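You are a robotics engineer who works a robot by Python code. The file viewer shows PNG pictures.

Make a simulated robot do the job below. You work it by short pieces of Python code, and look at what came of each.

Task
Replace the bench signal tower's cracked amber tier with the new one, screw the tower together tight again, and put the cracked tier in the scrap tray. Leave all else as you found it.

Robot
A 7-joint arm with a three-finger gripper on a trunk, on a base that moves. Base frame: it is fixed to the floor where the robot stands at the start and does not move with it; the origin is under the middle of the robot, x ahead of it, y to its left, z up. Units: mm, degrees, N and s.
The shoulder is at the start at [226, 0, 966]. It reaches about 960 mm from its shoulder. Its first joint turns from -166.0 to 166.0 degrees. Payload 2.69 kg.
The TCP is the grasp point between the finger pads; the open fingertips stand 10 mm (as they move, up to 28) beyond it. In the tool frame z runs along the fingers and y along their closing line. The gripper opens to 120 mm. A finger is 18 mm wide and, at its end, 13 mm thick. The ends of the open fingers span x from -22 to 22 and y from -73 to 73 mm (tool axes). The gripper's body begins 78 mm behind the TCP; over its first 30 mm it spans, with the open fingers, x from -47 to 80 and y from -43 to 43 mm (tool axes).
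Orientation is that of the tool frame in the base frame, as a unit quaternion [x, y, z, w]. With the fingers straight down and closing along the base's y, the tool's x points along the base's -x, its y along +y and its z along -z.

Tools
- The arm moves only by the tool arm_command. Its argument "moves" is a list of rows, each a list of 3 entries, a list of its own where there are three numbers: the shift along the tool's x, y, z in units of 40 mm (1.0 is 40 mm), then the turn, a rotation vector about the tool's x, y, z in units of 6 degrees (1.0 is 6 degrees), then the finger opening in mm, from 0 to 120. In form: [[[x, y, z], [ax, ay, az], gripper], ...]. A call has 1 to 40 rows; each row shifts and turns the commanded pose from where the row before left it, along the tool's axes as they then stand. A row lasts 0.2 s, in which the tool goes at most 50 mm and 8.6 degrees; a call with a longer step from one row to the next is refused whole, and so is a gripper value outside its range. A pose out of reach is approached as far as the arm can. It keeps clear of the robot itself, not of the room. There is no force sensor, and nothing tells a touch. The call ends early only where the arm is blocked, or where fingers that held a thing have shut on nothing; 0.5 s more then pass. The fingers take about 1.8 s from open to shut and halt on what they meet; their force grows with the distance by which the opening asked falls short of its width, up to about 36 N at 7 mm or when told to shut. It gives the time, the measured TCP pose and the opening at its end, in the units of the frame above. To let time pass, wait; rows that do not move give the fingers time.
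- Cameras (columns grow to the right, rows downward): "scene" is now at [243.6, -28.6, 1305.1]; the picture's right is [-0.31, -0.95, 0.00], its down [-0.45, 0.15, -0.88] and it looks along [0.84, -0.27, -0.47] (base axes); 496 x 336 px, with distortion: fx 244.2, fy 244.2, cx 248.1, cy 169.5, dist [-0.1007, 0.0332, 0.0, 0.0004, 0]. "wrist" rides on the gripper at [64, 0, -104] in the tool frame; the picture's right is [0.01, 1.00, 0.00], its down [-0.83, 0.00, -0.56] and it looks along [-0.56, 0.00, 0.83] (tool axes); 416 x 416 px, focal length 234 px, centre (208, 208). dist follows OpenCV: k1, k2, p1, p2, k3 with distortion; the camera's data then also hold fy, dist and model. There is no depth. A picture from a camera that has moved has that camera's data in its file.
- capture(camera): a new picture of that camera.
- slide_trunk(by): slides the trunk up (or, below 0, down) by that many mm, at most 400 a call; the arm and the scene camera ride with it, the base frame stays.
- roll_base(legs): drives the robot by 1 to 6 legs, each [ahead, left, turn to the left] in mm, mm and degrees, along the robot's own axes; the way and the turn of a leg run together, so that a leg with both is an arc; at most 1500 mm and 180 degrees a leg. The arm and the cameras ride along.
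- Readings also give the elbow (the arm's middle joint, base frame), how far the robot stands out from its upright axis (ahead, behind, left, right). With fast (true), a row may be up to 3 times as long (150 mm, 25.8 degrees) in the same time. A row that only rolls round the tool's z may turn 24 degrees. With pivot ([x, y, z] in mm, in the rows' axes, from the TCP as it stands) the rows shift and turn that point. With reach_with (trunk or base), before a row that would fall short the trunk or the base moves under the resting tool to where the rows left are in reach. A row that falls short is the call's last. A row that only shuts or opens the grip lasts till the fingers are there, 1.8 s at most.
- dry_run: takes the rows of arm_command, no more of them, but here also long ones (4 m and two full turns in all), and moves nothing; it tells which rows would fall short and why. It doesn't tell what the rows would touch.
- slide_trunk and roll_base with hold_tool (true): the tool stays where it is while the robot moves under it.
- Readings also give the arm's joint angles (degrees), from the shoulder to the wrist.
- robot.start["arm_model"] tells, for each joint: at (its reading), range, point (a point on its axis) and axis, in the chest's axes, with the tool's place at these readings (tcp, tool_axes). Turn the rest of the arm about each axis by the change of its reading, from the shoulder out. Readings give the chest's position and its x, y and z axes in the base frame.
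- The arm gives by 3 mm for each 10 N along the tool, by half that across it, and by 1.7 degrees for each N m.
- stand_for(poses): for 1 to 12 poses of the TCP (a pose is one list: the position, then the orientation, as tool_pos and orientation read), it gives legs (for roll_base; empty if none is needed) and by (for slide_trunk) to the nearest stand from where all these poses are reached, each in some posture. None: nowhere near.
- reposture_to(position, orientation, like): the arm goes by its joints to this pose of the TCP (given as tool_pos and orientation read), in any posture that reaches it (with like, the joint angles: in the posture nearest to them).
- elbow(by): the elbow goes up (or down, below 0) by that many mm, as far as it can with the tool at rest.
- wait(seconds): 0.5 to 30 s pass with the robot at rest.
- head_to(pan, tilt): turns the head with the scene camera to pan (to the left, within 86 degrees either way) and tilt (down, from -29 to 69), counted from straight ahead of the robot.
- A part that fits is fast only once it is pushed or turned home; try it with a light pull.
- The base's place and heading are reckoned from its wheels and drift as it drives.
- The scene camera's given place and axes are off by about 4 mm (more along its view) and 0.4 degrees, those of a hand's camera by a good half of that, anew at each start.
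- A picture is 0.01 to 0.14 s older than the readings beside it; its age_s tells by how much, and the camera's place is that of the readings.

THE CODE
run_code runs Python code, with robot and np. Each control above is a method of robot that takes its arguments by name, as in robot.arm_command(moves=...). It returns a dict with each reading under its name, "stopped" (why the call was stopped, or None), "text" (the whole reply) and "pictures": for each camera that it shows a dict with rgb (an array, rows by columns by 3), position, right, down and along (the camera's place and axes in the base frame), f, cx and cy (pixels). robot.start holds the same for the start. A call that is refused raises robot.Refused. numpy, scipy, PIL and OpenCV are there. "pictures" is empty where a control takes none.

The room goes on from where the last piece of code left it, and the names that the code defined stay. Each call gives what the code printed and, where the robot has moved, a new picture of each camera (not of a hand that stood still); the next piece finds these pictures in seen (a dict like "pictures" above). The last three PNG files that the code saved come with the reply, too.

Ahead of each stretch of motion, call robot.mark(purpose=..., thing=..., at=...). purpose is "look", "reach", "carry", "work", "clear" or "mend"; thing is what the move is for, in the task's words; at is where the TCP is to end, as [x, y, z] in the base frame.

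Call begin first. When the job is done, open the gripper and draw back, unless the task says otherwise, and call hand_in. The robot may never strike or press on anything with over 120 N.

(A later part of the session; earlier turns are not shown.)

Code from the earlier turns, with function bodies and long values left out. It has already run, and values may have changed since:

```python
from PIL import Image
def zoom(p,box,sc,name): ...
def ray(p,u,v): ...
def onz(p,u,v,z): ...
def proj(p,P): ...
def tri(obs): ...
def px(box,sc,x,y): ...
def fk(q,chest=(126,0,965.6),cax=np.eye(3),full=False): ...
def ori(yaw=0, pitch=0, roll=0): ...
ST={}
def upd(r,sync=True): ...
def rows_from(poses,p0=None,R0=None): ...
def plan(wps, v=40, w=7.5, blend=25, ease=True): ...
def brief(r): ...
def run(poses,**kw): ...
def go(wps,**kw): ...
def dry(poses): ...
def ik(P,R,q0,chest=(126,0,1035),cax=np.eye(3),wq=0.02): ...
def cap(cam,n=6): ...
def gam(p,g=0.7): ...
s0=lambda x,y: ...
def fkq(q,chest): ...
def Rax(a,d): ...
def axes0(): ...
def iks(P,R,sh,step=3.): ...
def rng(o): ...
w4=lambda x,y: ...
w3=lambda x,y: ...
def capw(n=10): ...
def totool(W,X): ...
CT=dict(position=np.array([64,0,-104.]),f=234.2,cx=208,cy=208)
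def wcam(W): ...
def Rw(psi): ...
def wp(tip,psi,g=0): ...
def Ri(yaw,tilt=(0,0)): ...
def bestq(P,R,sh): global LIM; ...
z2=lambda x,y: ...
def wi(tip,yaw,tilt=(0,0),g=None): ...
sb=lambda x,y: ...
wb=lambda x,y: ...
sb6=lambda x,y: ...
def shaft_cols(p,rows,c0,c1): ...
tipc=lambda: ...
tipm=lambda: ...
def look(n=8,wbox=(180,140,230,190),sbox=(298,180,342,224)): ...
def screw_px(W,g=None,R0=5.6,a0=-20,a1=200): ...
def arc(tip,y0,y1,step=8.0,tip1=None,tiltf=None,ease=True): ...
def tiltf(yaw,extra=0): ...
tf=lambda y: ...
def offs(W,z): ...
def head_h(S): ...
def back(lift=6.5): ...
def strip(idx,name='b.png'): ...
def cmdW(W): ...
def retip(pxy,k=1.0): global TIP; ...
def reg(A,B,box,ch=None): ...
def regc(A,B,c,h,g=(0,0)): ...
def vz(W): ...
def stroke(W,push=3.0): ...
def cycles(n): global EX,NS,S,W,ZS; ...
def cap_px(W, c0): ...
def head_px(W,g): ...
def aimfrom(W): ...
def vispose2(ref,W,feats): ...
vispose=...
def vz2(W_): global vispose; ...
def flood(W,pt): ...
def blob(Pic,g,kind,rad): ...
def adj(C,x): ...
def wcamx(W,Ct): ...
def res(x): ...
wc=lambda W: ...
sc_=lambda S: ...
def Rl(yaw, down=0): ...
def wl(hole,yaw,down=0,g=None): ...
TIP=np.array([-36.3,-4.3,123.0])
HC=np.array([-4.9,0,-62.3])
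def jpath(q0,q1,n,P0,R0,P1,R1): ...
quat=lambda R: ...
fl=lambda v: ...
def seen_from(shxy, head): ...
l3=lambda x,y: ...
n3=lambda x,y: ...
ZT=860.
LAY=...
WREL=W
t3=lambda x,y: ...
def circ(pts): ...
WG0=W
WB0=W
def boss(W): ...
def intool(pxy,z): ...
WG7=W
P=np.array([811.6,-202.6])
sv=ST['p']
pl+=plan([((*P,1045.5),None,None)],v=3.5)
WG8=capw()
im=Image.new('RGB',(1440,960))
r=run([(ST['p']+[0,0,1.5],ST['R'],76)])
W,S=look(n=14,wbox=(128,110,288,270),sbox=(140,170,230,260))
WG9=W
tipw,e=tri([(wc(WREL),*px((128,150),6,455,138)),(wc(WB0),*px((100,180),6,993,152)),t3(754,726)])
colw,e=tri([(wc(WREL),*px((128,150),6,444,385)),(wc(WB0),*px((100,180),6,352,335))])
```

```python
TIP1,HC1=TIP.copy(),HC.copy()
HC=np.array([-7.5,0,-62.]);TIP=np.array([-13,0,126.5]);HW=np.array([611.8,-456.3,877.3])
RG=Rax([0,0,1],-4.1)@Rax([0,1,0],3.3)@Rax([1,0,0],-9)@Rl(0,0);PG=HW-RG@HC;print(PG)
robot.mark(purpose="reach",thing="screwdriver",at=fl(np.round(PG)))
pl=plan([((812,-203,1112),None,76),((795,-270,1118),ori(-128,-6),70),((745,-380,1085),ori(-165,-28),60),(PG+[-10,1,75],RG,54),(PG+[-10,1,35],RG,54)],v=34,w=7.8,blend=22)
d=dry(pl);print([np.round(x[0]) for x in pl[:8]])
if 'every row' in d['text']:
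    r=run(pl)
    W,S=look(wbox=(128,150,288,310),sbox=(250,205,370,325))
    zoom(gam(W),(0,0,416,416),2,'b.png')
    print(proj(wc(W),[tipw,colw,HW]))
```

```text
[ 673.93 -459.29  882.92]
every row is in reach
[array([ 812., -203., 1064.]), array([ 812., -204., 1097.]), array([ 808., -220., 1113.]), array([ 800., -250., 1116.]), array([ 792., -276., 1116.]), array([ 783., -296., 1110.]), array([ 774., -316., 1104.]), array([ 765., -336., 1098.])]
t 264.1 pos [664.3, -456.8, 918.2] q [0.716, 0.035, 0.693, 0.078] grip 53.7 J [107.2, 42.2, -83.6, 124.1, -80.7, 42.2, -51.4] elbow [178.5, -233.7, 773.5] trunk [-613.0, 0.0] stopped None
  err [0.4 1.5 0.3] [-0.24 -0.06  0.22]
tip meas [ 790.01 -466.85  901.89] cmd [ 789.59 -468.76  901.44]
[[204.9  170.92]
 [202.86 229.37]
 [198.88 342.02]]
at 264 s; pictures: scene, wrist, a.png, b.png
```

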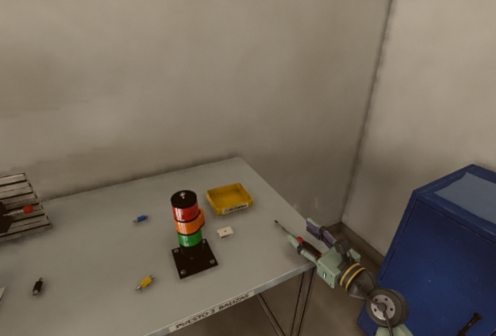

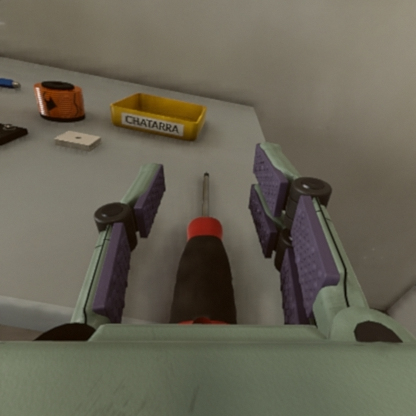

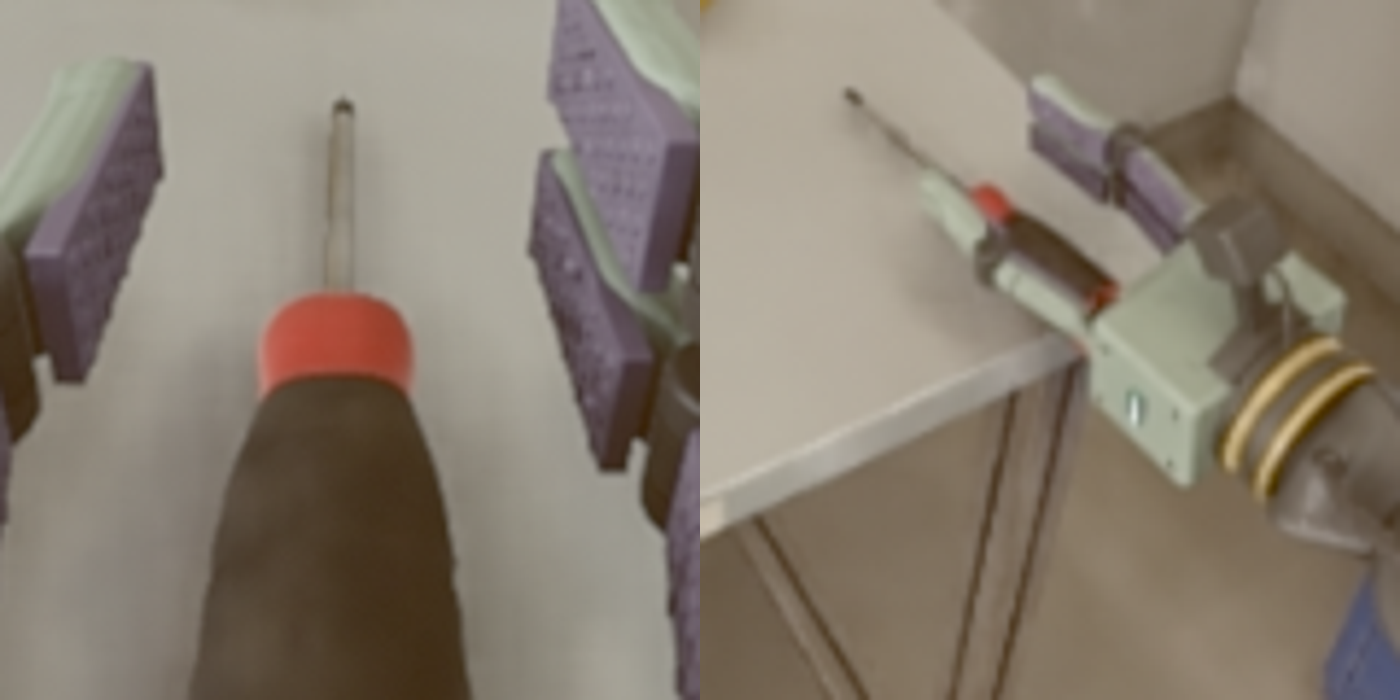

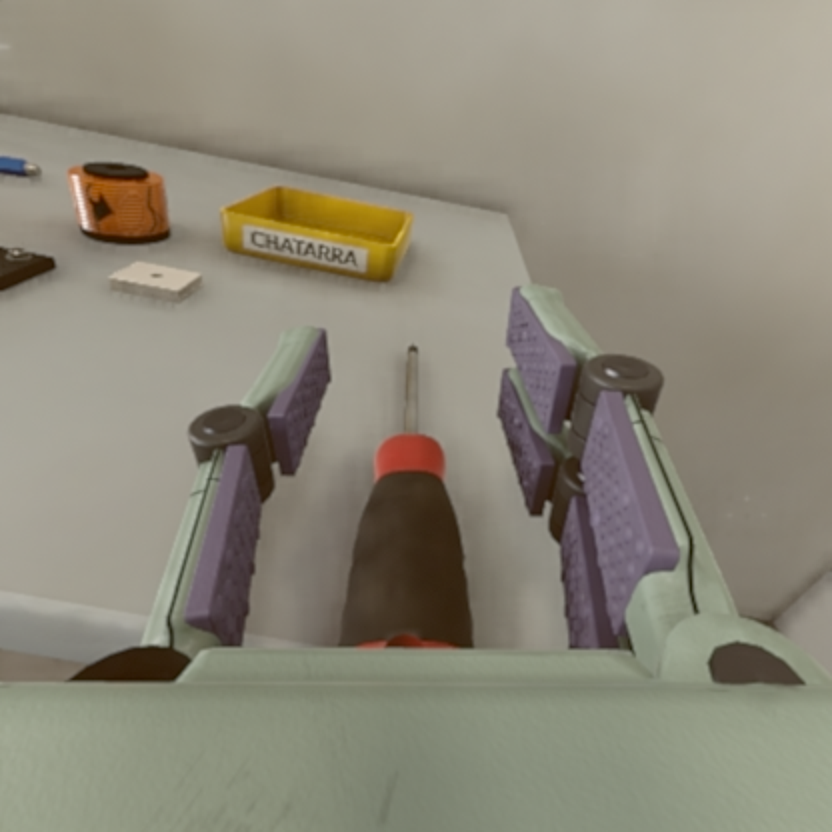

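```python
PG2=PG+[-0.3,-1.7,0.3]
r=go([(PG2+[-9,0.6,3],None,48),(PG2,None,44)],v=11,blend=4)
W,S=look(wbox=(118,140,298,320),sbox=(250,205,370,325))
zoom(gam(W),(0,0,416,416),2,'b.png')
print(proj(wc(W),[tipw,colw,HW]))
```

```text
t 265.5 pos [675.1, -462.6, 884.8] q [0.716, 0.035, 0.693, 0.079] grip 43.7 J [107.4, 39.0, -86.4, 120.6, -80.3, 42.5, -57.3] elbow [187.9, -225.3, 758.3] trunk [-613.0, 0.0] stopped None
  err [ 1.5 -1.6  1.6] [-0.32 -0.06  0.14]
tip meas [ 800.8  -472.85  868.51] cmd [ 799.29 -471.46  866.74]
[[204.8  145.35]
 [202.55 199.2 ]
 [197.12 327.29]]
at 266 s; pictures: scene, wrist, a.png, b.png
```

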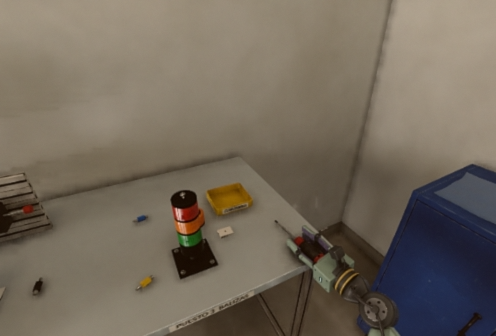

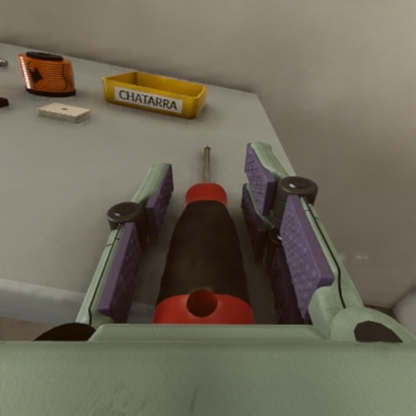

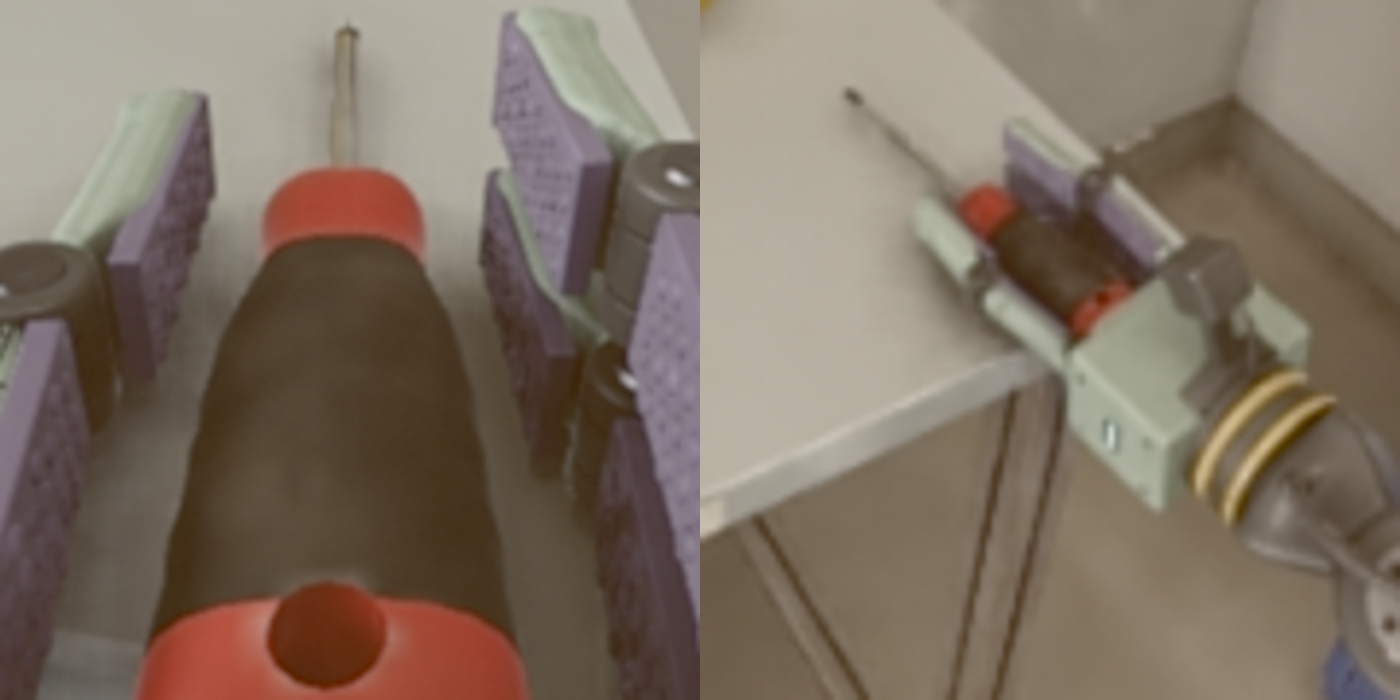

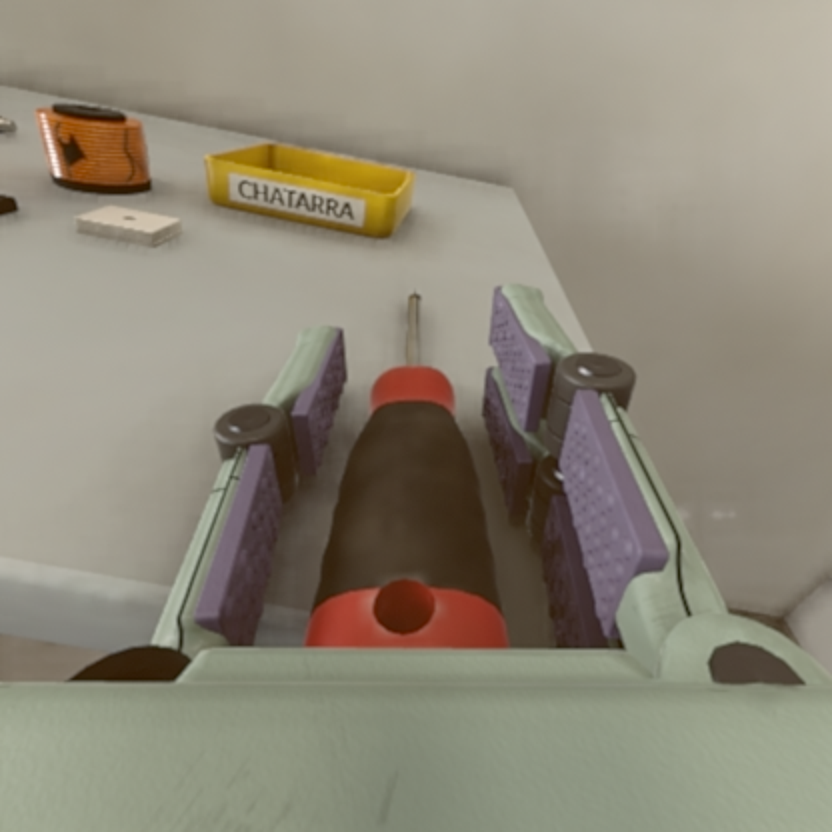

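```python
P=ST['p']+[0,1.5,-1.2]
r=run([(P,ST['R'],36),(P,ST['R'],0)]);WH0=capw();PICK2=(ST['mp'].copy(),ST['mR'].copy())
robot.mark(purpose="carry",thing="screwdriver to the tower's screw",at=[812,-203,1205])
r=go([(P+[0,0,45],None,0)],v=18)
W,S=look(wbox=(118,140,298,320),sbox=(250,195,370,315));WH1=W
print(regc(WH0,WH1,(208,300),18))
zoom(gam(WH0,0.6),(118,130,298,330),5,'b.png')
```

```text
t 266.4 pos [675.2, -460.0, 882.6] q [0.716, 0.034, 0.693, 0.078] grip 28.7 J [107.9, 38.8, -86.8, 120.8, -80.5, 42.4, -57.3] elbow [189.9, -220.3, 759.8] trunk [-613.0, 0.0] stopped None
  err [ 1.6 -0.5  0.6] [-0.16 -0.06  0.14]
t 267.6 pos [676.7, -459.6, 927.9] q [0.716, 0.035, 0.693, 0.078] grip 28.7 J [103.7, 44.1, -81.8, 123.5, -81.7, 40.6, -48.8] elbow [180.9, -250.1, 782.3] trunk [-613.0, 0.0] stopped None
  err [ 3.1 -0.1  0.9] [-0.24 -0.06  0.22]
tip meas [ 802.41 -469.65  911.59] cmd [ 799.29 -469.96  910.54]
[-0.06 -0.04]
at 268 s; pictures: scene, wrist, a.png, b.png
```

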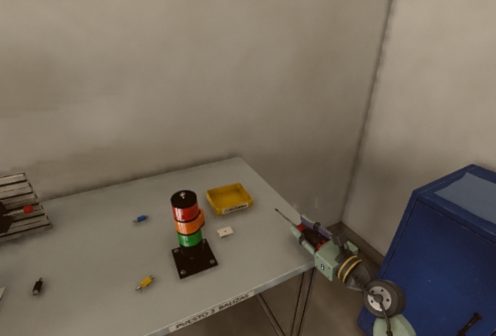

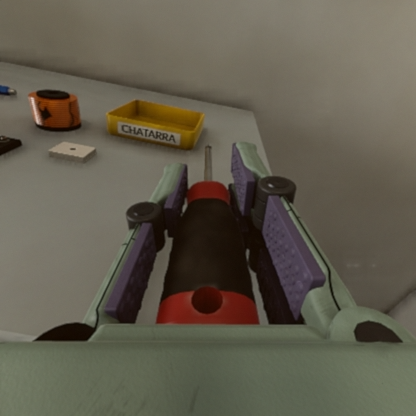

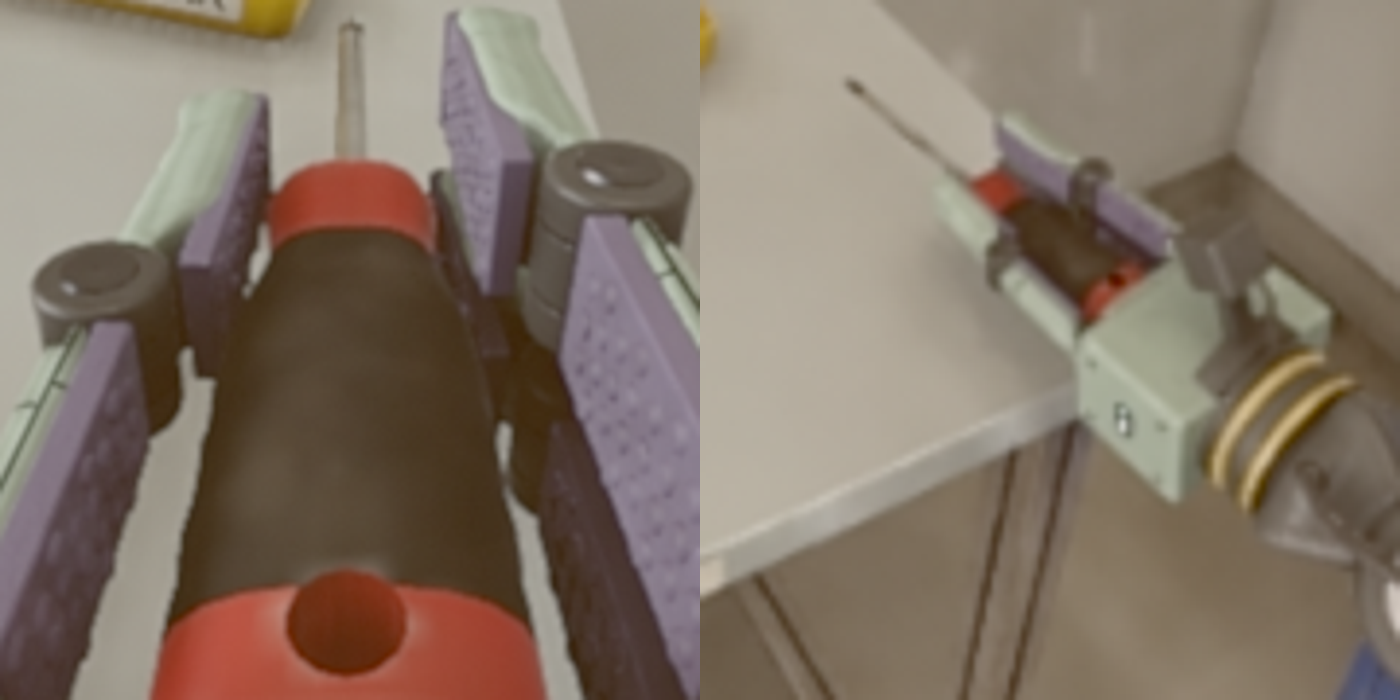

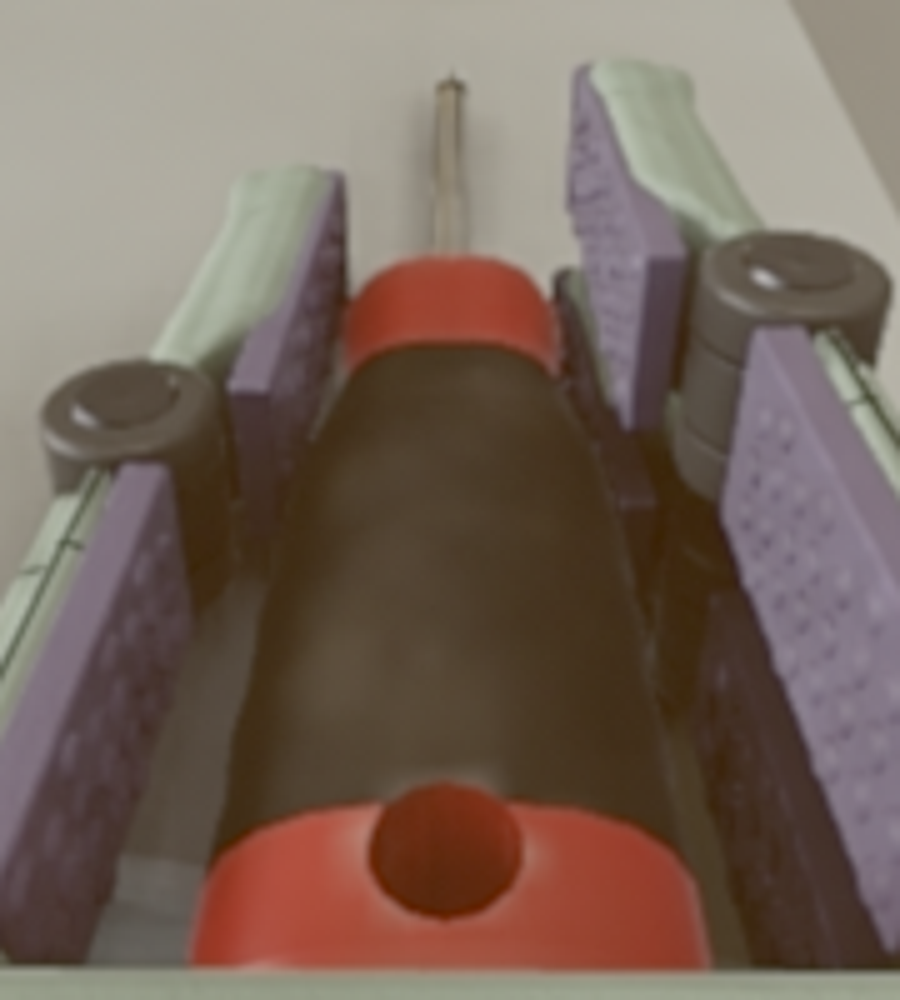

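```python
TIPPX=np.array([207.8,144.3])
print(PICK2[1].T@(tipw-PICK2[0]),PICK2[1].T@(HW-PICK2[0]))
o,d=ray(CT,207.5,145.1);TIP=o+d*(125.8-o[2])/d[2];print(TIP,intool(TIPPX,125.8))
HC=np.array([-7,-0.6,-63.])
SC=np.array([812.2,-203.3,1067.5])
HD=24
def tl(t): return (t*np.sin(np.radians(HD)),-t*np.cos(np.radians(HD)))
def approach(t,y0=-67): return plan([wl((690,-420,ZT+250),0,50),wi([812,-290,1090],-95,tl(12)),wi([*SC[:2],1081],y0,tl(t+1.5))],v=36,w=8,blend=40)
for t in (3,4,5,6,7):
    tf=lambda y:tl(t-2*np.cos(np.radians(y+156)))
    pl=approach(t)[1::3]+[wi([*SC[:2],1081],-67,tl(t+1.5))]+[wi([*SC[:2],1075],y,tf(y)) for y in [-67,-47]+list(range(-27,-298,-15))]
    tx=robot.dry_run(moves=rows_from(pl))['text'][:150];print(t,len(pl),tx)
    if 'every' in tx: break
print([np.round(P+Q@TIP) for P,Q,g in approach(t)])
```

```text
[-12.89  -0.3  125.96] [ -7.02  -0.72 -63.34]
[-12.59  -1.25 125.8 ] [-13.5   -0.26 125.8 ]
3 29 every row is in reach
[array([ 803., -465.,  914.]), array([ 809., -458.,  921.]), array([ 813., -450.,  928.]), array([ 815., -442.,  937.]), array([ 815., -434.,  947.]), array([ 812., -425.,  957.]), array([ 811., -413.,  969.]), array([ 813., -399.,  981.]), array([ 813., -384.,  991.]), array([ 814., -371., 1002.]), array([ 813., -358., 1013.]), array([ 813., -346., 1023.]), array([ 813., -335., 1034.]), array([ 812., -324., 1046.]), array([ 812., -314., 1057.]), array([ 812., -305., 1069.]), array([ 812., -296., 1080.]), array([ 812., -282., 1086.]), array([ 812., -261., 1087.]), array([ 812., -238., 1084.]), array([ 812., -215., 1082.]), array([ 812., -203., 1081.])]
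at 268 s; pictures: scene, wrist
```

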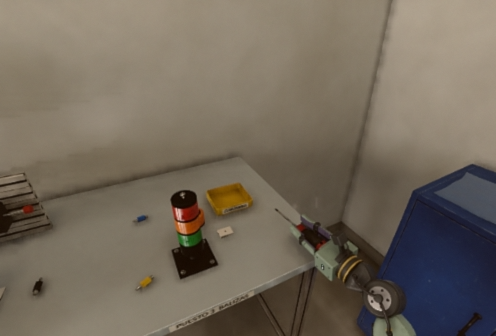

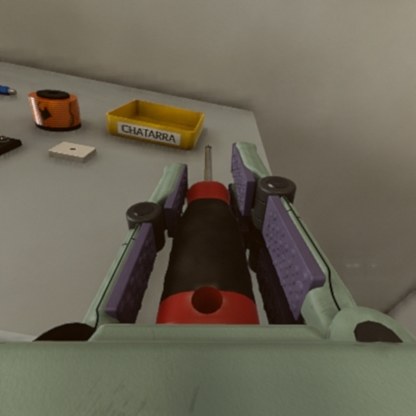

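```python
TIP=np.array([-12.8,-0.9,125.9])
TT=3.5
tf=lambda y:tl(TT-2*np.cos(np.radians(y+156)))
pl=approach(3.0);d=dry(pl)
def look(n=8,wbox=(183,120,233,170),sbox=(161,168,205,212)):
    W=capw(n);S=cap('scene',n)
    a=Image.fromarray(gam(W,0.6)).crop(wbox).resize((700,700),Image.BICUBIC)
    b=Image.fromarray(gam(S,0.6)).crop(sbox).resize((700,700),Image.BICUBIC)
    im=Image.new('RGB',(1400,700));im.paste(a,(0,0));im.paste(b,(700,0));im.save('a.png')
    L2.append((W,S));print('tip meas',tipm(),'cmd',tipc());return W,S
L2=[]
if 'every row' in d['text']:
    r=run(pl);W,S=look()
    g=proj(wcam(W),SC)[0];sp=head_px(W,screw_px(W,g)[:2]);print(g,sp,onz(wcam(W),*sp[:2],1067.5))
    print(regc(WH1,W,(208,300),18))
```

```text
every row is in reach
t 272.5 pos [801.1, -198.5, 1206.3] q [0.549, 0.835, 0.042, 0.009] grip 28.7 J [28.7, 123.0, -62.8, 76.7, -57.8, 115.2, -86.0] elbow [505.2, -320.4, 1246.3] trunk [-613.0, 0.0] stopped None
  err [ 0.8  0.3 -0.6] [-0.05 -0.02  0.28]
tip meas [ 813.06 -203.01 1080.39] cmd [ 812.2 -203.3 1081. ]
[206.06 141.57] [205.86 139.1    5.6 ] [ 810.99 -201.01 1067.5 ]
[ 0.38 -0.59]
at 272 s; pictures: scene, wrist, a.png
```

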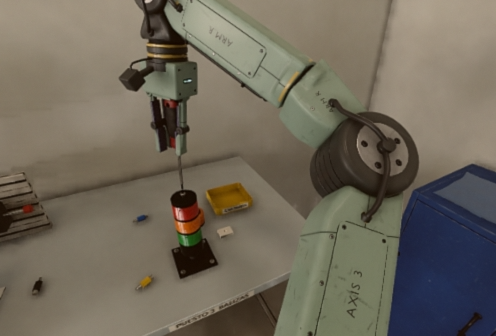

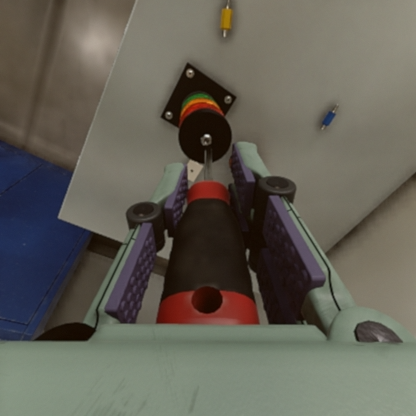

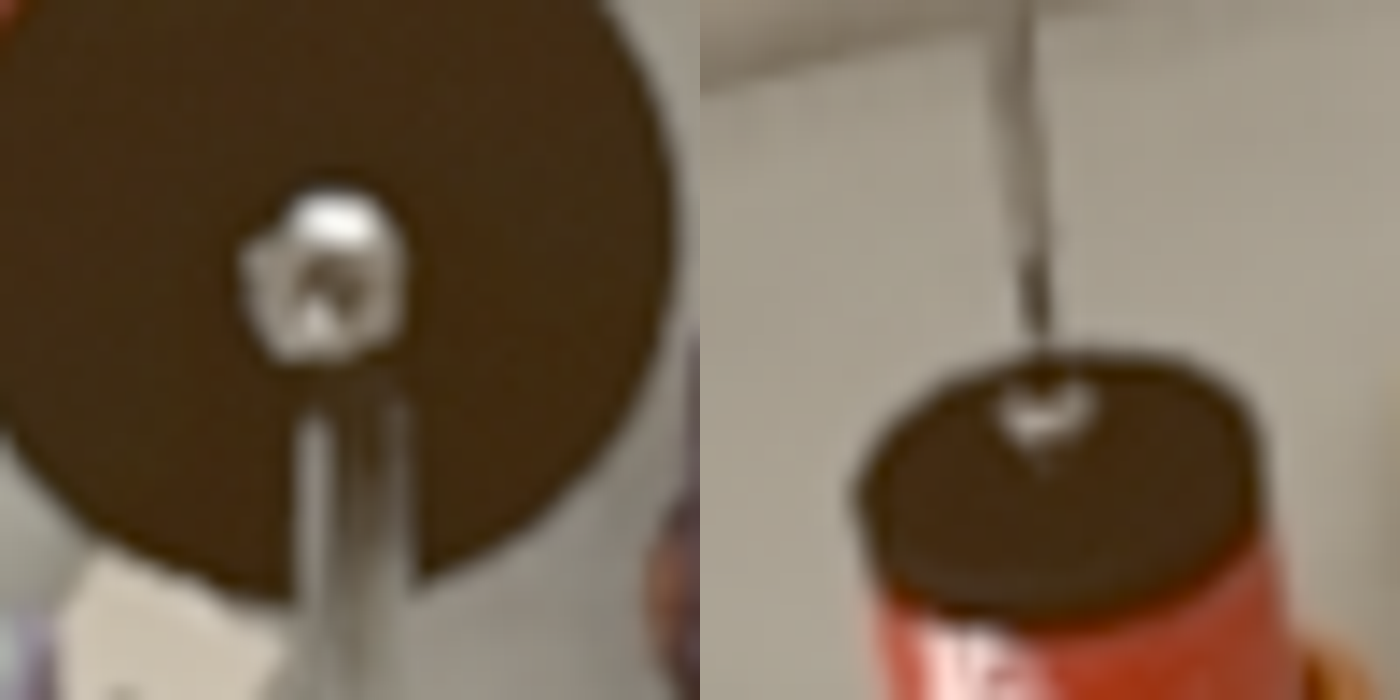

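```python
def visoff(W,zs):
    g=proj(wc(W),[SC[0],SC[1],zs+1.5])[0];sp=head_px(W,screw_px(W,g,R0=5.3)[:2])
    X=onz(wc(W),*sp[:2],zs+1.5);t=W['tp']+W['tR']@intool(TIPPX,TIP[2])
    return (X-t)[:2],sp
c,sp=visoff(W,1067.5);print(c)
A_=tipm()[:2]+c*0.85-0.6*(tipm()-tipc())[:2];print(A_)
robot.mark(purpose="work",thing="screw the tower's centre screw in",at=[812,-203,1190])
r=go([wi([*A_,1073],-67,tf(-67))],v=5,ease=False)
W,S=look();c,sp=visoff(W,1067.5);print(c,sp)
A_=tipc()[:2]+0.8*c
r=go([wi([*A_,1071.5],-67,tf(-67)),wi([*A_,1065.5],-67,tf(-67))],v=3,blend=.5,ease=False)
W,S=look();print(head_px(W,screw_px(W,TIPPX)[:2]))
```

```text
[-1.8   1.39]
[ 811.01 -202.  ]
t 273.3 pos [802.6, -197.3, 1197.7] q [0.553, 0.832, 0.033, 0.004] grip 28.7 J [28.1, 122.8, -63.8, 77.1, -57.8, 115.4, -85.2] elbow [504.4, -319.3, 1244.7] trunk [-613.0, 0.0] stopped None
  err [ 1.4 -0.7 -1.4] [-0.15  0.1  -0.28]
tip meas [ 812.17 -203.08 1071.64] cmd [ 811.01 -202.   1073.  ]
[-1.1   0.53] [206.85 142.61   5.87]
t 274.4 pos [800.1, -195.3, 1194.7] q [0.551, 0.834, 0.034, 0.009] grip 28.7 J [28.9, 122.3, -63.3, 78.7, -57.9, 114.5, -84.8] elbow [502.8, -323.7, 1241.2] trunk [-613.0, 0.0] stopped None
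  err [-0.2  0.9  3.1] [-0.38 -0.45  0.02]
tip meas [ 810.91 -201.53 1068.76] cmd [ 810.13 -201.57 1065.5 ]
[207.61 145.19   5.8 ]
at 274 s; pictures: scene, wrist, a.png
```

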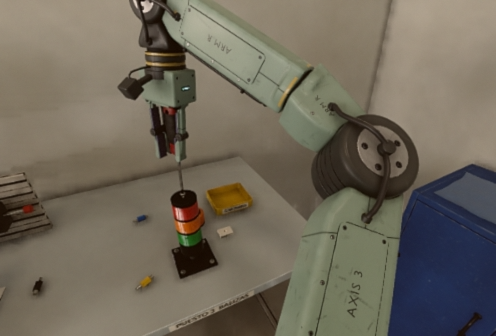

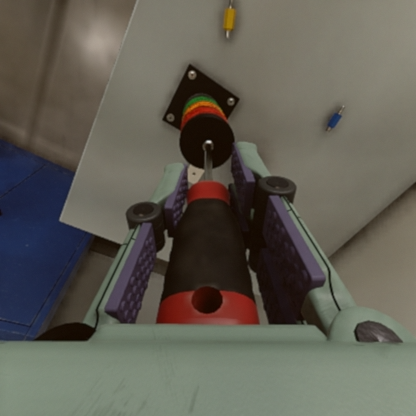

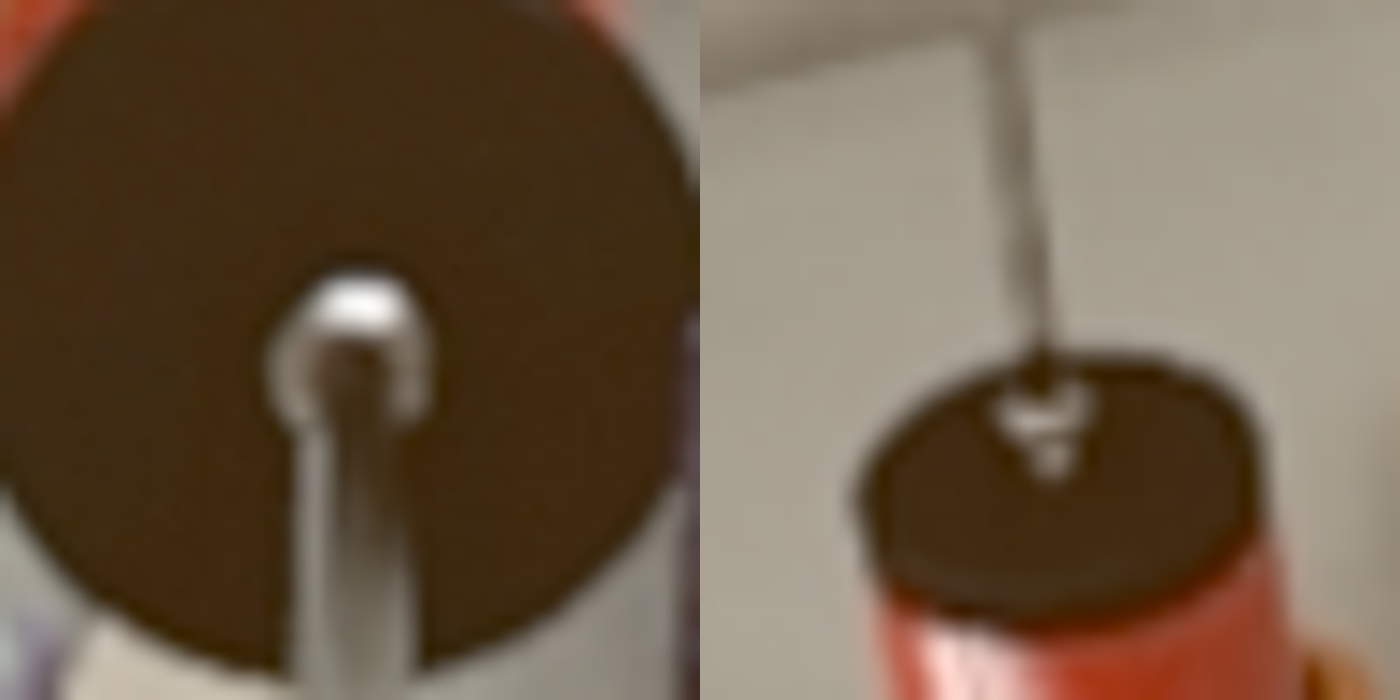

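```python
TIPPX=np.array([207.6,145.1]);TIP=np.array([-14.4,-0.8,125.9]);print(tipc(),tipm())
def hp(W): return head_px(W,screw_px(W,TIPPX)[:2])
m=np.array([811.4,-203.2,1064.8])
r=run(arc(tipc(),-67,-180,step=8.3,tiltf=tf,tip1=m));W,S=look();print(hp(W))
if np.linalg.norm(hp(W)[:2]-TIPPX)<1.2 and np.linalg.norm((tipm()-m)[:2])<2.5:
    r=run(arc(m,-180,-297,step=8.3,tiltf=tf,tip1=m-[0,0,.4]));W,S=look();print(hp(W))
print(regc(WH1,W,(208,300),18))
zoom(gam(W),(0,0,416,416),2,'b.png')
```

```text
[ 810.85 -203.   1065.46] [ 811.63 -202.96 1068.73]
t 277.8 pos [817.6, -203.7, 1195.2] q [0.999, 0.001, 0.033, -0.005] grip 28.7 J [27.1, 124.1, -66.7, 75.8, -59.9, 113.4, 25.0] elbow [505.4, -314.3, 1249.0] trunk [-613.0, 0.0] stopped None
  err [0.1 1.7 3.8] [-0.05 -0.01  0.13]
tip meas [ 811.54 -201.66 1068.64] cmd [ 811.4 -203.2 1064.8]
[207.18 145.95   5.9 ]
t 281.4 pos [797.9, -214.8, 1193.7] q [-0.521, 0.853, -0.018, 0.029] grip 28.7 J [31.9, 123.9, -64.7, 80.0, -58.8, 113.0, 142.3] elbow [486.7, -324.0, 1251.2] trunk [-613.0, 0.0] stopped None
  err [1.5 1.  4.1] [-0.1  -0.37 -0.11]
tip meas [ 813.76 -202.42 1068.58] cmd [ 811.4 -203.2 1064.4]
[208.27 146.1    6.2 ]
[ 0.69 -0.63]
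at 281 s; pictures: scene, wrist, a.png, b.png
```

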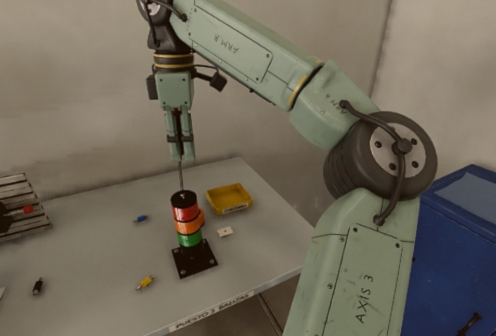

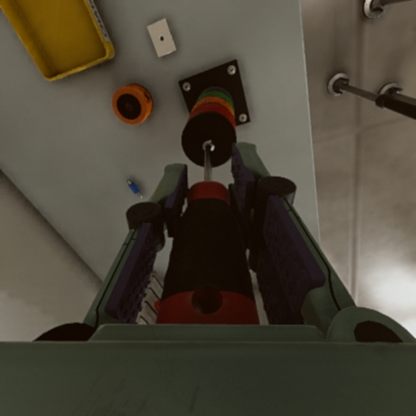

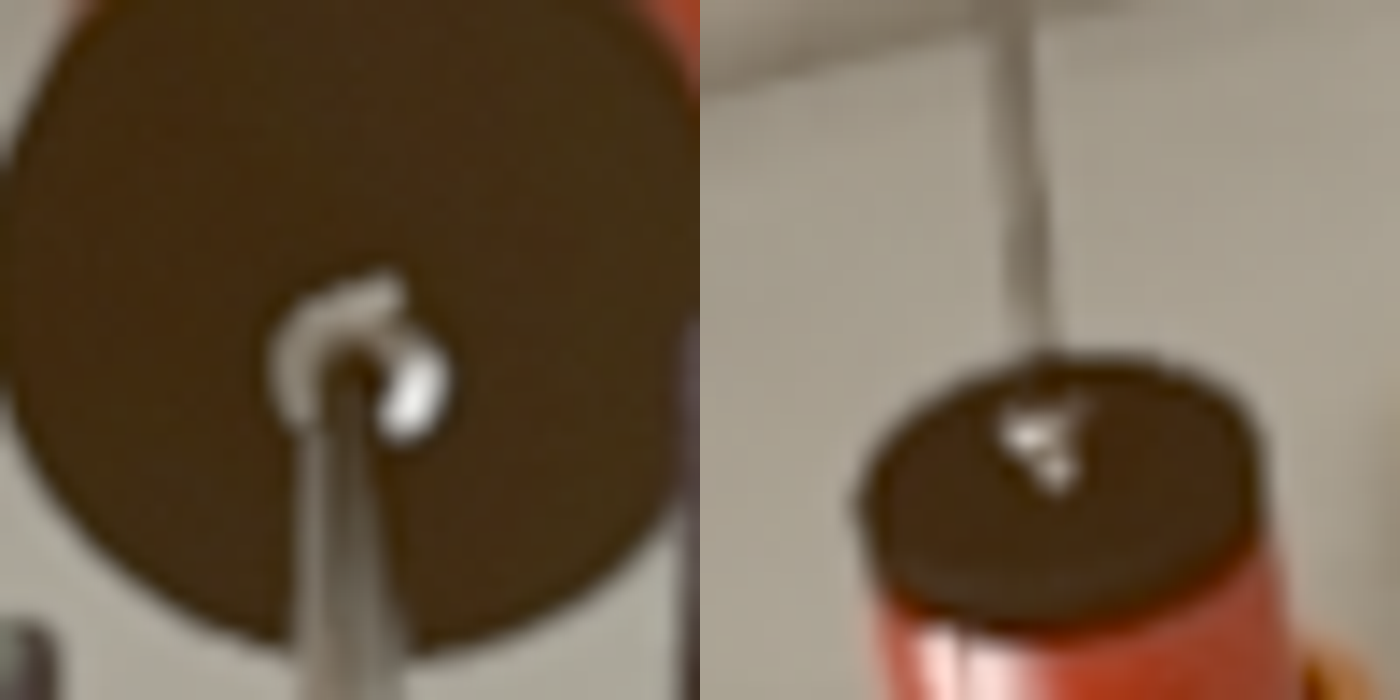

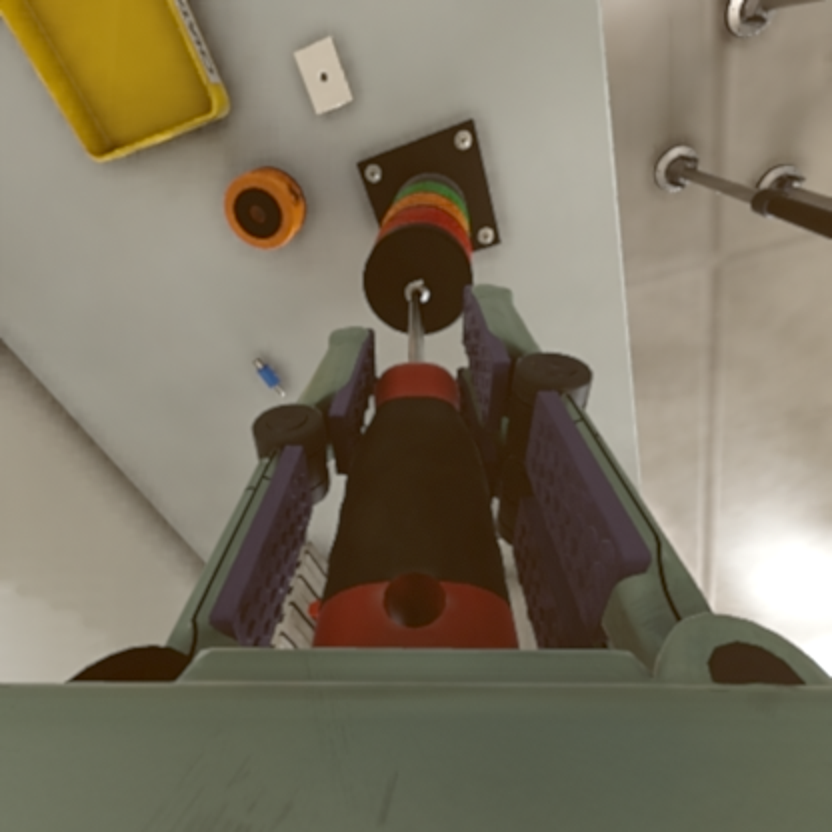

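```python
REF2=W
G=[(132,104,885,23),(162,38,868,20),(186,87,868,7),(231,70,868,7),(243,118,868,6),(134,188,867,12),(50,76,890,10),(110,54,890,10),(213,101,990,9)]
Gb=G[:2]+[(184,85,866,9),(233,66,866,9),(245,119,866,6)]+G[5:]+[(305,100,860,9),(20,186,860,9)]
def vz3(W_):
    global vispose
    _v=vispose;vispose=lambda r_,w_,f_:_v(r_,w_,G)
    try: V,x,e=vispose2(REF2,W_,Gb)
    finally: vispose=_v
    t=V['tp']+V['tR']@TIP;print('VIS',t,x[3:],'handle',regc(REF2,W_,(208,300),18));return t
YA,YB=-27,-297
ZS=1068.2;CEN=np.array([811.5,-203.3]);HIST=[tipm()]
def back2(y0=YB,y1=YA):
    t=tipc();m=t.copy();m[2]=ZS+1.5;m2=t.copy();m2[2]=ZS+7.5;u=np.r_[CEN,ZS+6]
    pl=[wi(m,y0,tf(y0)),wi(m2,y0,tf(y0)),wi(m2,y0,tf(y0))]+arc(m2,y0,y1,step=16,tiltf=tf,tip1=u)
    d=robot.dry_run(moves=rows_from(pl));assert 'every row' in d['text'],d['text']
    r=run(pl,fast=True);assert not r['stopped'];return look()
def seat2(W,y=YA,push=3.5):
    c,sp=visoff(W,ZS);print('vis off',c,sp);assert np.linalg.norm(c)<5
    A_=tipc()[:2]+0.75*c
    a=np.r_[A_,ZS+3.8];b=np.r_[A_,ZS-push]
    r=run([wi(a,y,tf(y)),wi((a+b)/2,y,tf(y)),wi(b,y,tf(y))])
    W,S=look();sp=hp(W);print('seat px',sp)
    return np.linalg.norm(sp[:2]-TIPPX)<1.3
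def turn2(y0=YA,y1=YB,push=3.5,step=8.3):
    t=tipc();dz=(y0-y1)/360;ym=max(y0-40,y1)
    e=np.r_[CEN,ZS-push-dz]
    n=int(np.ceil(abs(y1-y0)/step))+1;wt=np.ones(n);wt[0]=wt[-1]=.5;us=np.cumsum(wt)/wt.sum()
    pl=[]
    for u in us:
        y=y0+(y1-y0)*u;k=min(1,(y0-y)/40)
        pl.append(wi(np.r_[t[:2]+(CEN-t[:2])*k,t[2]+(ZS-push-t[2])*k-dz*u],y,tf(y)))
    r=run(pl);return look()
def cyc():
    global W,S,ZS
    W,S=back2()
    if not seat2(W): print('NOT SEATED');return False
    W,S=turn2();t=vz3(W);d=t[2]-HIST[-1][2];print('drop',d,'px',hp(W))
    if np.linalg.norm(t[:2]-HIST[-1][:2])>1.2 or d>0.3: return False
    HIST.append(t);ZS+=d
    return -1.0<d<-0.5
print(cyc())
```

```text
t 286.0 pos [794.9, -203.5, 1200.2] q [0.233, 0.972, 0.03, 0.014] grip 28.7 J [29.5, 122.6, -63.1, 77.8, -57.5, 115.8, -125.7] elbow [499.2, -322.6, 1241.7] trunk [-613.0, 0.0] stopped None
  err [ 1.1 -0.8  0.5] [-0.04  0.01 -0.03]
tip meas [ 812.56 -204.23 1074.71] cmd [ 811.5 -203.3 1074.2]
vis off [-0.82  1.02] [207.82 142.23   5.67]
t 286.8 pos [794.3, -202.4, 1193.3] q [0.235, 0.972, 0.028, 0.017] grip 28.7 J [30.2, 121.9, -62.9, 79.7, -57.8, 114.8, -124.9] elbow [492.4, -330.6, 1241.5] trunk [-613.0, 0.0] stopped None
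  err [ 1.1 -0.5  3.1] [-0.34 -0.26 -0.27]
tip meas [ 812.55 -203.85 1067.91] cmd [ 810.89 -202.53 1064.7 ]
seat px [207.75 145.26   5.89]
t 294.0 pos [797.3, -215.6, 1191.1] q [-0.522, 0.852, -0.018, 0.028] grip 28.7 J [31.9, 124.3, -65.1, 79.9, -58.5, 112.8, 142.0] elbow [485.7, -326.8, 1250.2] trunk [-613.0, 0.0] stopped None
  err [0.8 0.3 2. ] [-0.17 -0.27  0.04]
tip meas [ 812.91 -203.32 1065.94] cmd [ 811.5  -203.3  1063.95]
VIS [ 813.75 -202.64 1067.93] [-0.14  0.11  0.09] handle [0.09 0.03]
drop -0.6528764170561772 px [208.29 146.16   6.22]
True
at 294 s; pictures: scene, wrist, a.png
```

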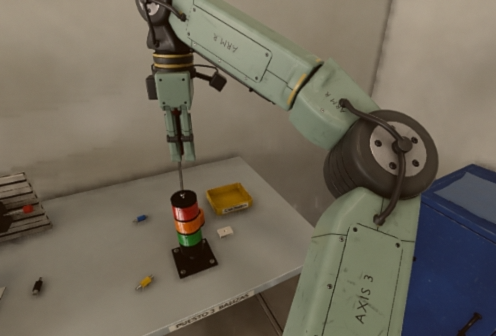

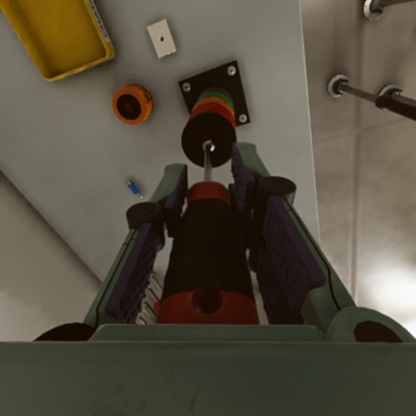

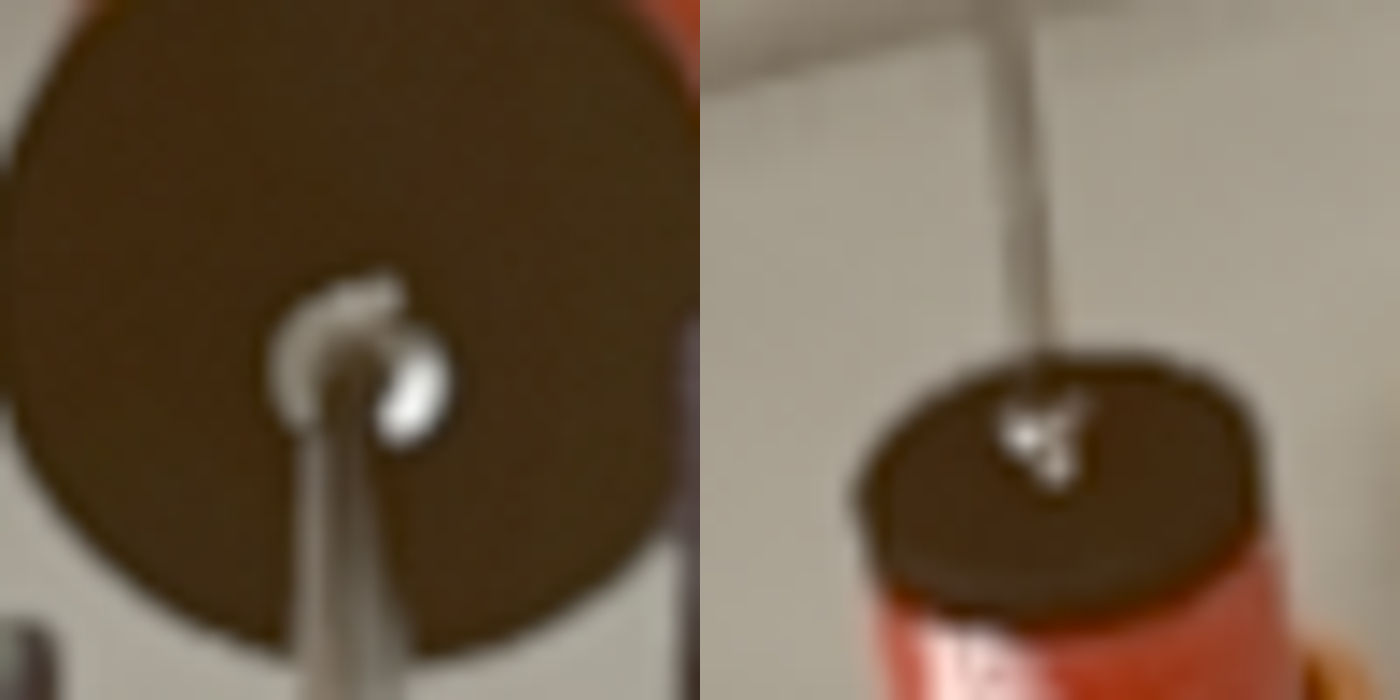

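```python
ZS-=0.4
for i in range(4):
    if not cyc(): print('stop at',i);break
print([round(h[2],2) for h in HIST])
```

```text
t 298.7 pos [793.8, -202.1, 1199.3] q [0.235, 0.971, 0.031, 0.014] grip 28.7 J [29.9, 123.0, -63.3, 78.1, -56.9, 115.3, -125.6] elbow [494.7, -325.5, 1245.2] trunk [-613.0, 0.0] stopped None
  err [-0.   0.6  0.7] [ 0.08 -0.01 -0.28]
tip meas [ 811.5  -202.64 1073.82] cmd [ 811.5  -203.3  1073.15]
vis off [0.15 0.32] [207.61 143.32   5.63]
t 299.6 pos [793.6, -203.2, 1192.5] q [0.235, 0.971, 0.031, 0.019] grip 28.7 J [30.6, 122.2, -63.1, 79.8, -57.3, 114.3, -125.1] elbow [492.4, -328.3, 1241.8] trunk [-613.0, 0.0] stopped None
  err [-0.3 -0.8  3.4] [-0.05 -0.56 -0.3 ]
tip meas [ 812.52 -204.04 1067.2 ] cmd [ 811.62 -203.06 1063.65]
seat px [207.8  145.22   5.91]
t 306.8 pos [796.6, -216.0, 1190.9] q [-0.523, 0.852, -0.015, 0.033] grip 28.7 J [32.5, 124.4, -65.3, 79.8, -57.8, 112.2, 141.4] elbow [485.2, -326.4, 1249.9] trunk [-613.0, 0.0] stopped None
  err [ 0.1 -0.1  2.8] [ 0.42 -0.58  0.16]
tip meas [ 812.86 -202.4  1065.96] cmd [ 811.5 -203.3 1062.9]
VIS [ 813.82 -202.58 1066.97] [ 0.48 -0.01  0.21] handle [0.09 0.26]
drop -0.9586221202528122 px [208.24 146.44   6.13]
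t 311.4 pos [795.1, -201.2, 1198.6] q [0.233, 0.972, 0.031, 0.014] grip 28.7 J [30.0, 123.1, -63.4, 78.1, -56.7, 115.1, -125.7] elbow [492.5, -326.8, 1247.3] trunk [-613.0, 0.0] stopped None
  err [1.3 1.5 0.9] [ 0.07 -0.01 -0.03]
tip meas [ 812.81 -201.68 1073.12] cmd [ 811.5  -203.3  1072.19]
vis off [-0.18 -0.34] [206.87 143.25   5.79]
t 312.2 pos [794.3, -202.5, 1191.3] q [0.236, 0.971, 0.031, 0.017] grip 28.7 J [30.7, 122.4, -63.4, 79.7, -57.0, 114.2, -125.2] elbow [496.1, -330.0, 1240.1] trunk [-613.0, 0.0] stopped None
  err [0.6 0.4 3.1] [ 0.   -0.34 -0.4 ]
tip meas [ 812.72 -203.25 1065.92] cmd [ 811.36 -203.56 1062.69]
seat px [207.79 145.17   5.9 ]
t 319.4 pos [797.2, -215.9, 1190.4] q [-0.521, 0.853, -0.018, 0.033] grip 28.7 J [32.6, 124.0, -64.8, 80.5, -58.4, 112.2, 142.1] elbow [484.1, -326.6, 1245.9] trunk [-613.0, 0.0] stopped None
  err [0.7 0.  3.3] [ 0.13 -0.76 -0.1 ]
tip meas [ 813.91 -202.99 1065.45] cmd [ 811.5  -203.3  1061.94]
VIS [ 813.73 -202.71 1066.21] [ 0.27 -0.26  0.01] handle [0.11 0.37]
drop -0.7636844141513848 px [208.05 146.73   6.11]
t 324.1 pos [795.1, -203.7, 1198.5] q [0.234, 0.972, 0.031, 0.015] grip 28.7 J [29.6, 122.3, -62.8, 78.1, -57.7, 115.7, -125.4] elbow [499.5, -328.4, 1241.7] trunk [-613.0, 0.0] stopped None
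  err [ 1.3 -1.   1.6] [ 0.05 -0.12 -0.15]
tip meas [ 813.05 -204.27 1073.06] cmd [ 811.5  -203.3  1071.42]
vis off [-0.32  1.34] [208.23 142.13   5.64]
t 324.9 pos [794.3, -202.3, 1192.3] q [0.237, 0.971, 0.028, 0.016] grip 28.7 J [30.4, 122.6, -63.5, 79.7, -57.2, 114.3, -124.9] elbow [495.4, -326.3, 1243.7] trunk [-613.0, 0.0] stopped None
  err [ 0.7 -0.6  4.9] [-0.3  -0.14 -0.52]
tip meas [ 812.29 -203.76 1066.87] cmd [ 811.26 -202.29 1061.92]
seat px [207.6  145.2    5.95]
t 332.2 pos [796.6, -215.5, 1190.8] q [-0.519, 0.854, -0.019, 0.03] grip 28.7 J [32.5, 124.1, -65.0, 80.9, -58.5, 112.1, 142.6] elbow [483.4, -327.2, 1249.5] trunk [-613.0, 0.0] stopped None
  err [0.1 0.4 4.4] [-0.13 -0.53 -0.37]
tip meas [ 812.86 -203.25 1065.72] cmd [ 811.5  -203.3  1061.17]
VIS [ 813.48 -202.81 1065.55] [-0.11 -0.15 -0.25] handle [0.2  0.43]
drop -0.6565315813611505 px [208.03 146.68   6.11]
t 336.8 pos [795.0, -202.5, 1197.2] q [0.233, 0.972, 0.029, 0.014] grip 28.7 J [29.6, 122.2, -62.6, 78.4, -57.7, 115.8, -125.2] elbow [498.6, -326.8, 1241.1] trunk [-613.0, 0.0] stopped None
  err [1.2 0.2 1. ] [-0.15  0.04 -0.04]
tip meas [ 812.6  -203.47 1071.71] cmd [ 811.5  -203.3  1070.77]
vis off [-0.33  0.34] [207.42 142.8    5.46]
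t 337.6 pos [793.3, -202.1, 1190.2] q [0.236, 0.971, 0.028, 0.016] grip 28.7 J [30.1, 121.5, -62.6, 80.2, -58.1, 114.8, -124.5] elbow [497.8, -329.5, 1238.0] trunk [-613.0, 0.0] stopped None
  err [-0.3  0.3  3.5] [-0.31 -0.15 -0.41]
tip meas [ 811.3  -203.53 1064.77] cmd [ 811.25 -203.04 1061.27]
seat px [207.82 145.68   5.99]
t 344.9 pos [796.2, -216.2, 1189.4] q [-0.52, 0.853, -0.018, 0.03] grip 28.7 J [32.5, 124.3, -65.3, 80.6, -58.2, 112.1, 142.2] elbow [484.7, -324.8, 1251.5] trunk [-613.0, 0.0] stopped None
  err [-0.3 -0.3  3.7] [-0.04 -0.47 -0.21]
tip meas [ 812.3  -203.7  1064.33] cmd [ 811.5  -203.3  1060.52]
VIS [ 813.45 -202.66 1064.82] [-0.06 -0.02 -0.05] handle [0.28 0.52]
drop -0.7357504998233253 px [207.98 146.76   6.11]
[np.float64(1068.58), np.float64(1067.93), np.float64(1066.97), np.float64(1066.21), np.float64(1065.55), np.float64(1064.82)]
at 345 s; pictures: scene, wrist, a.png
```

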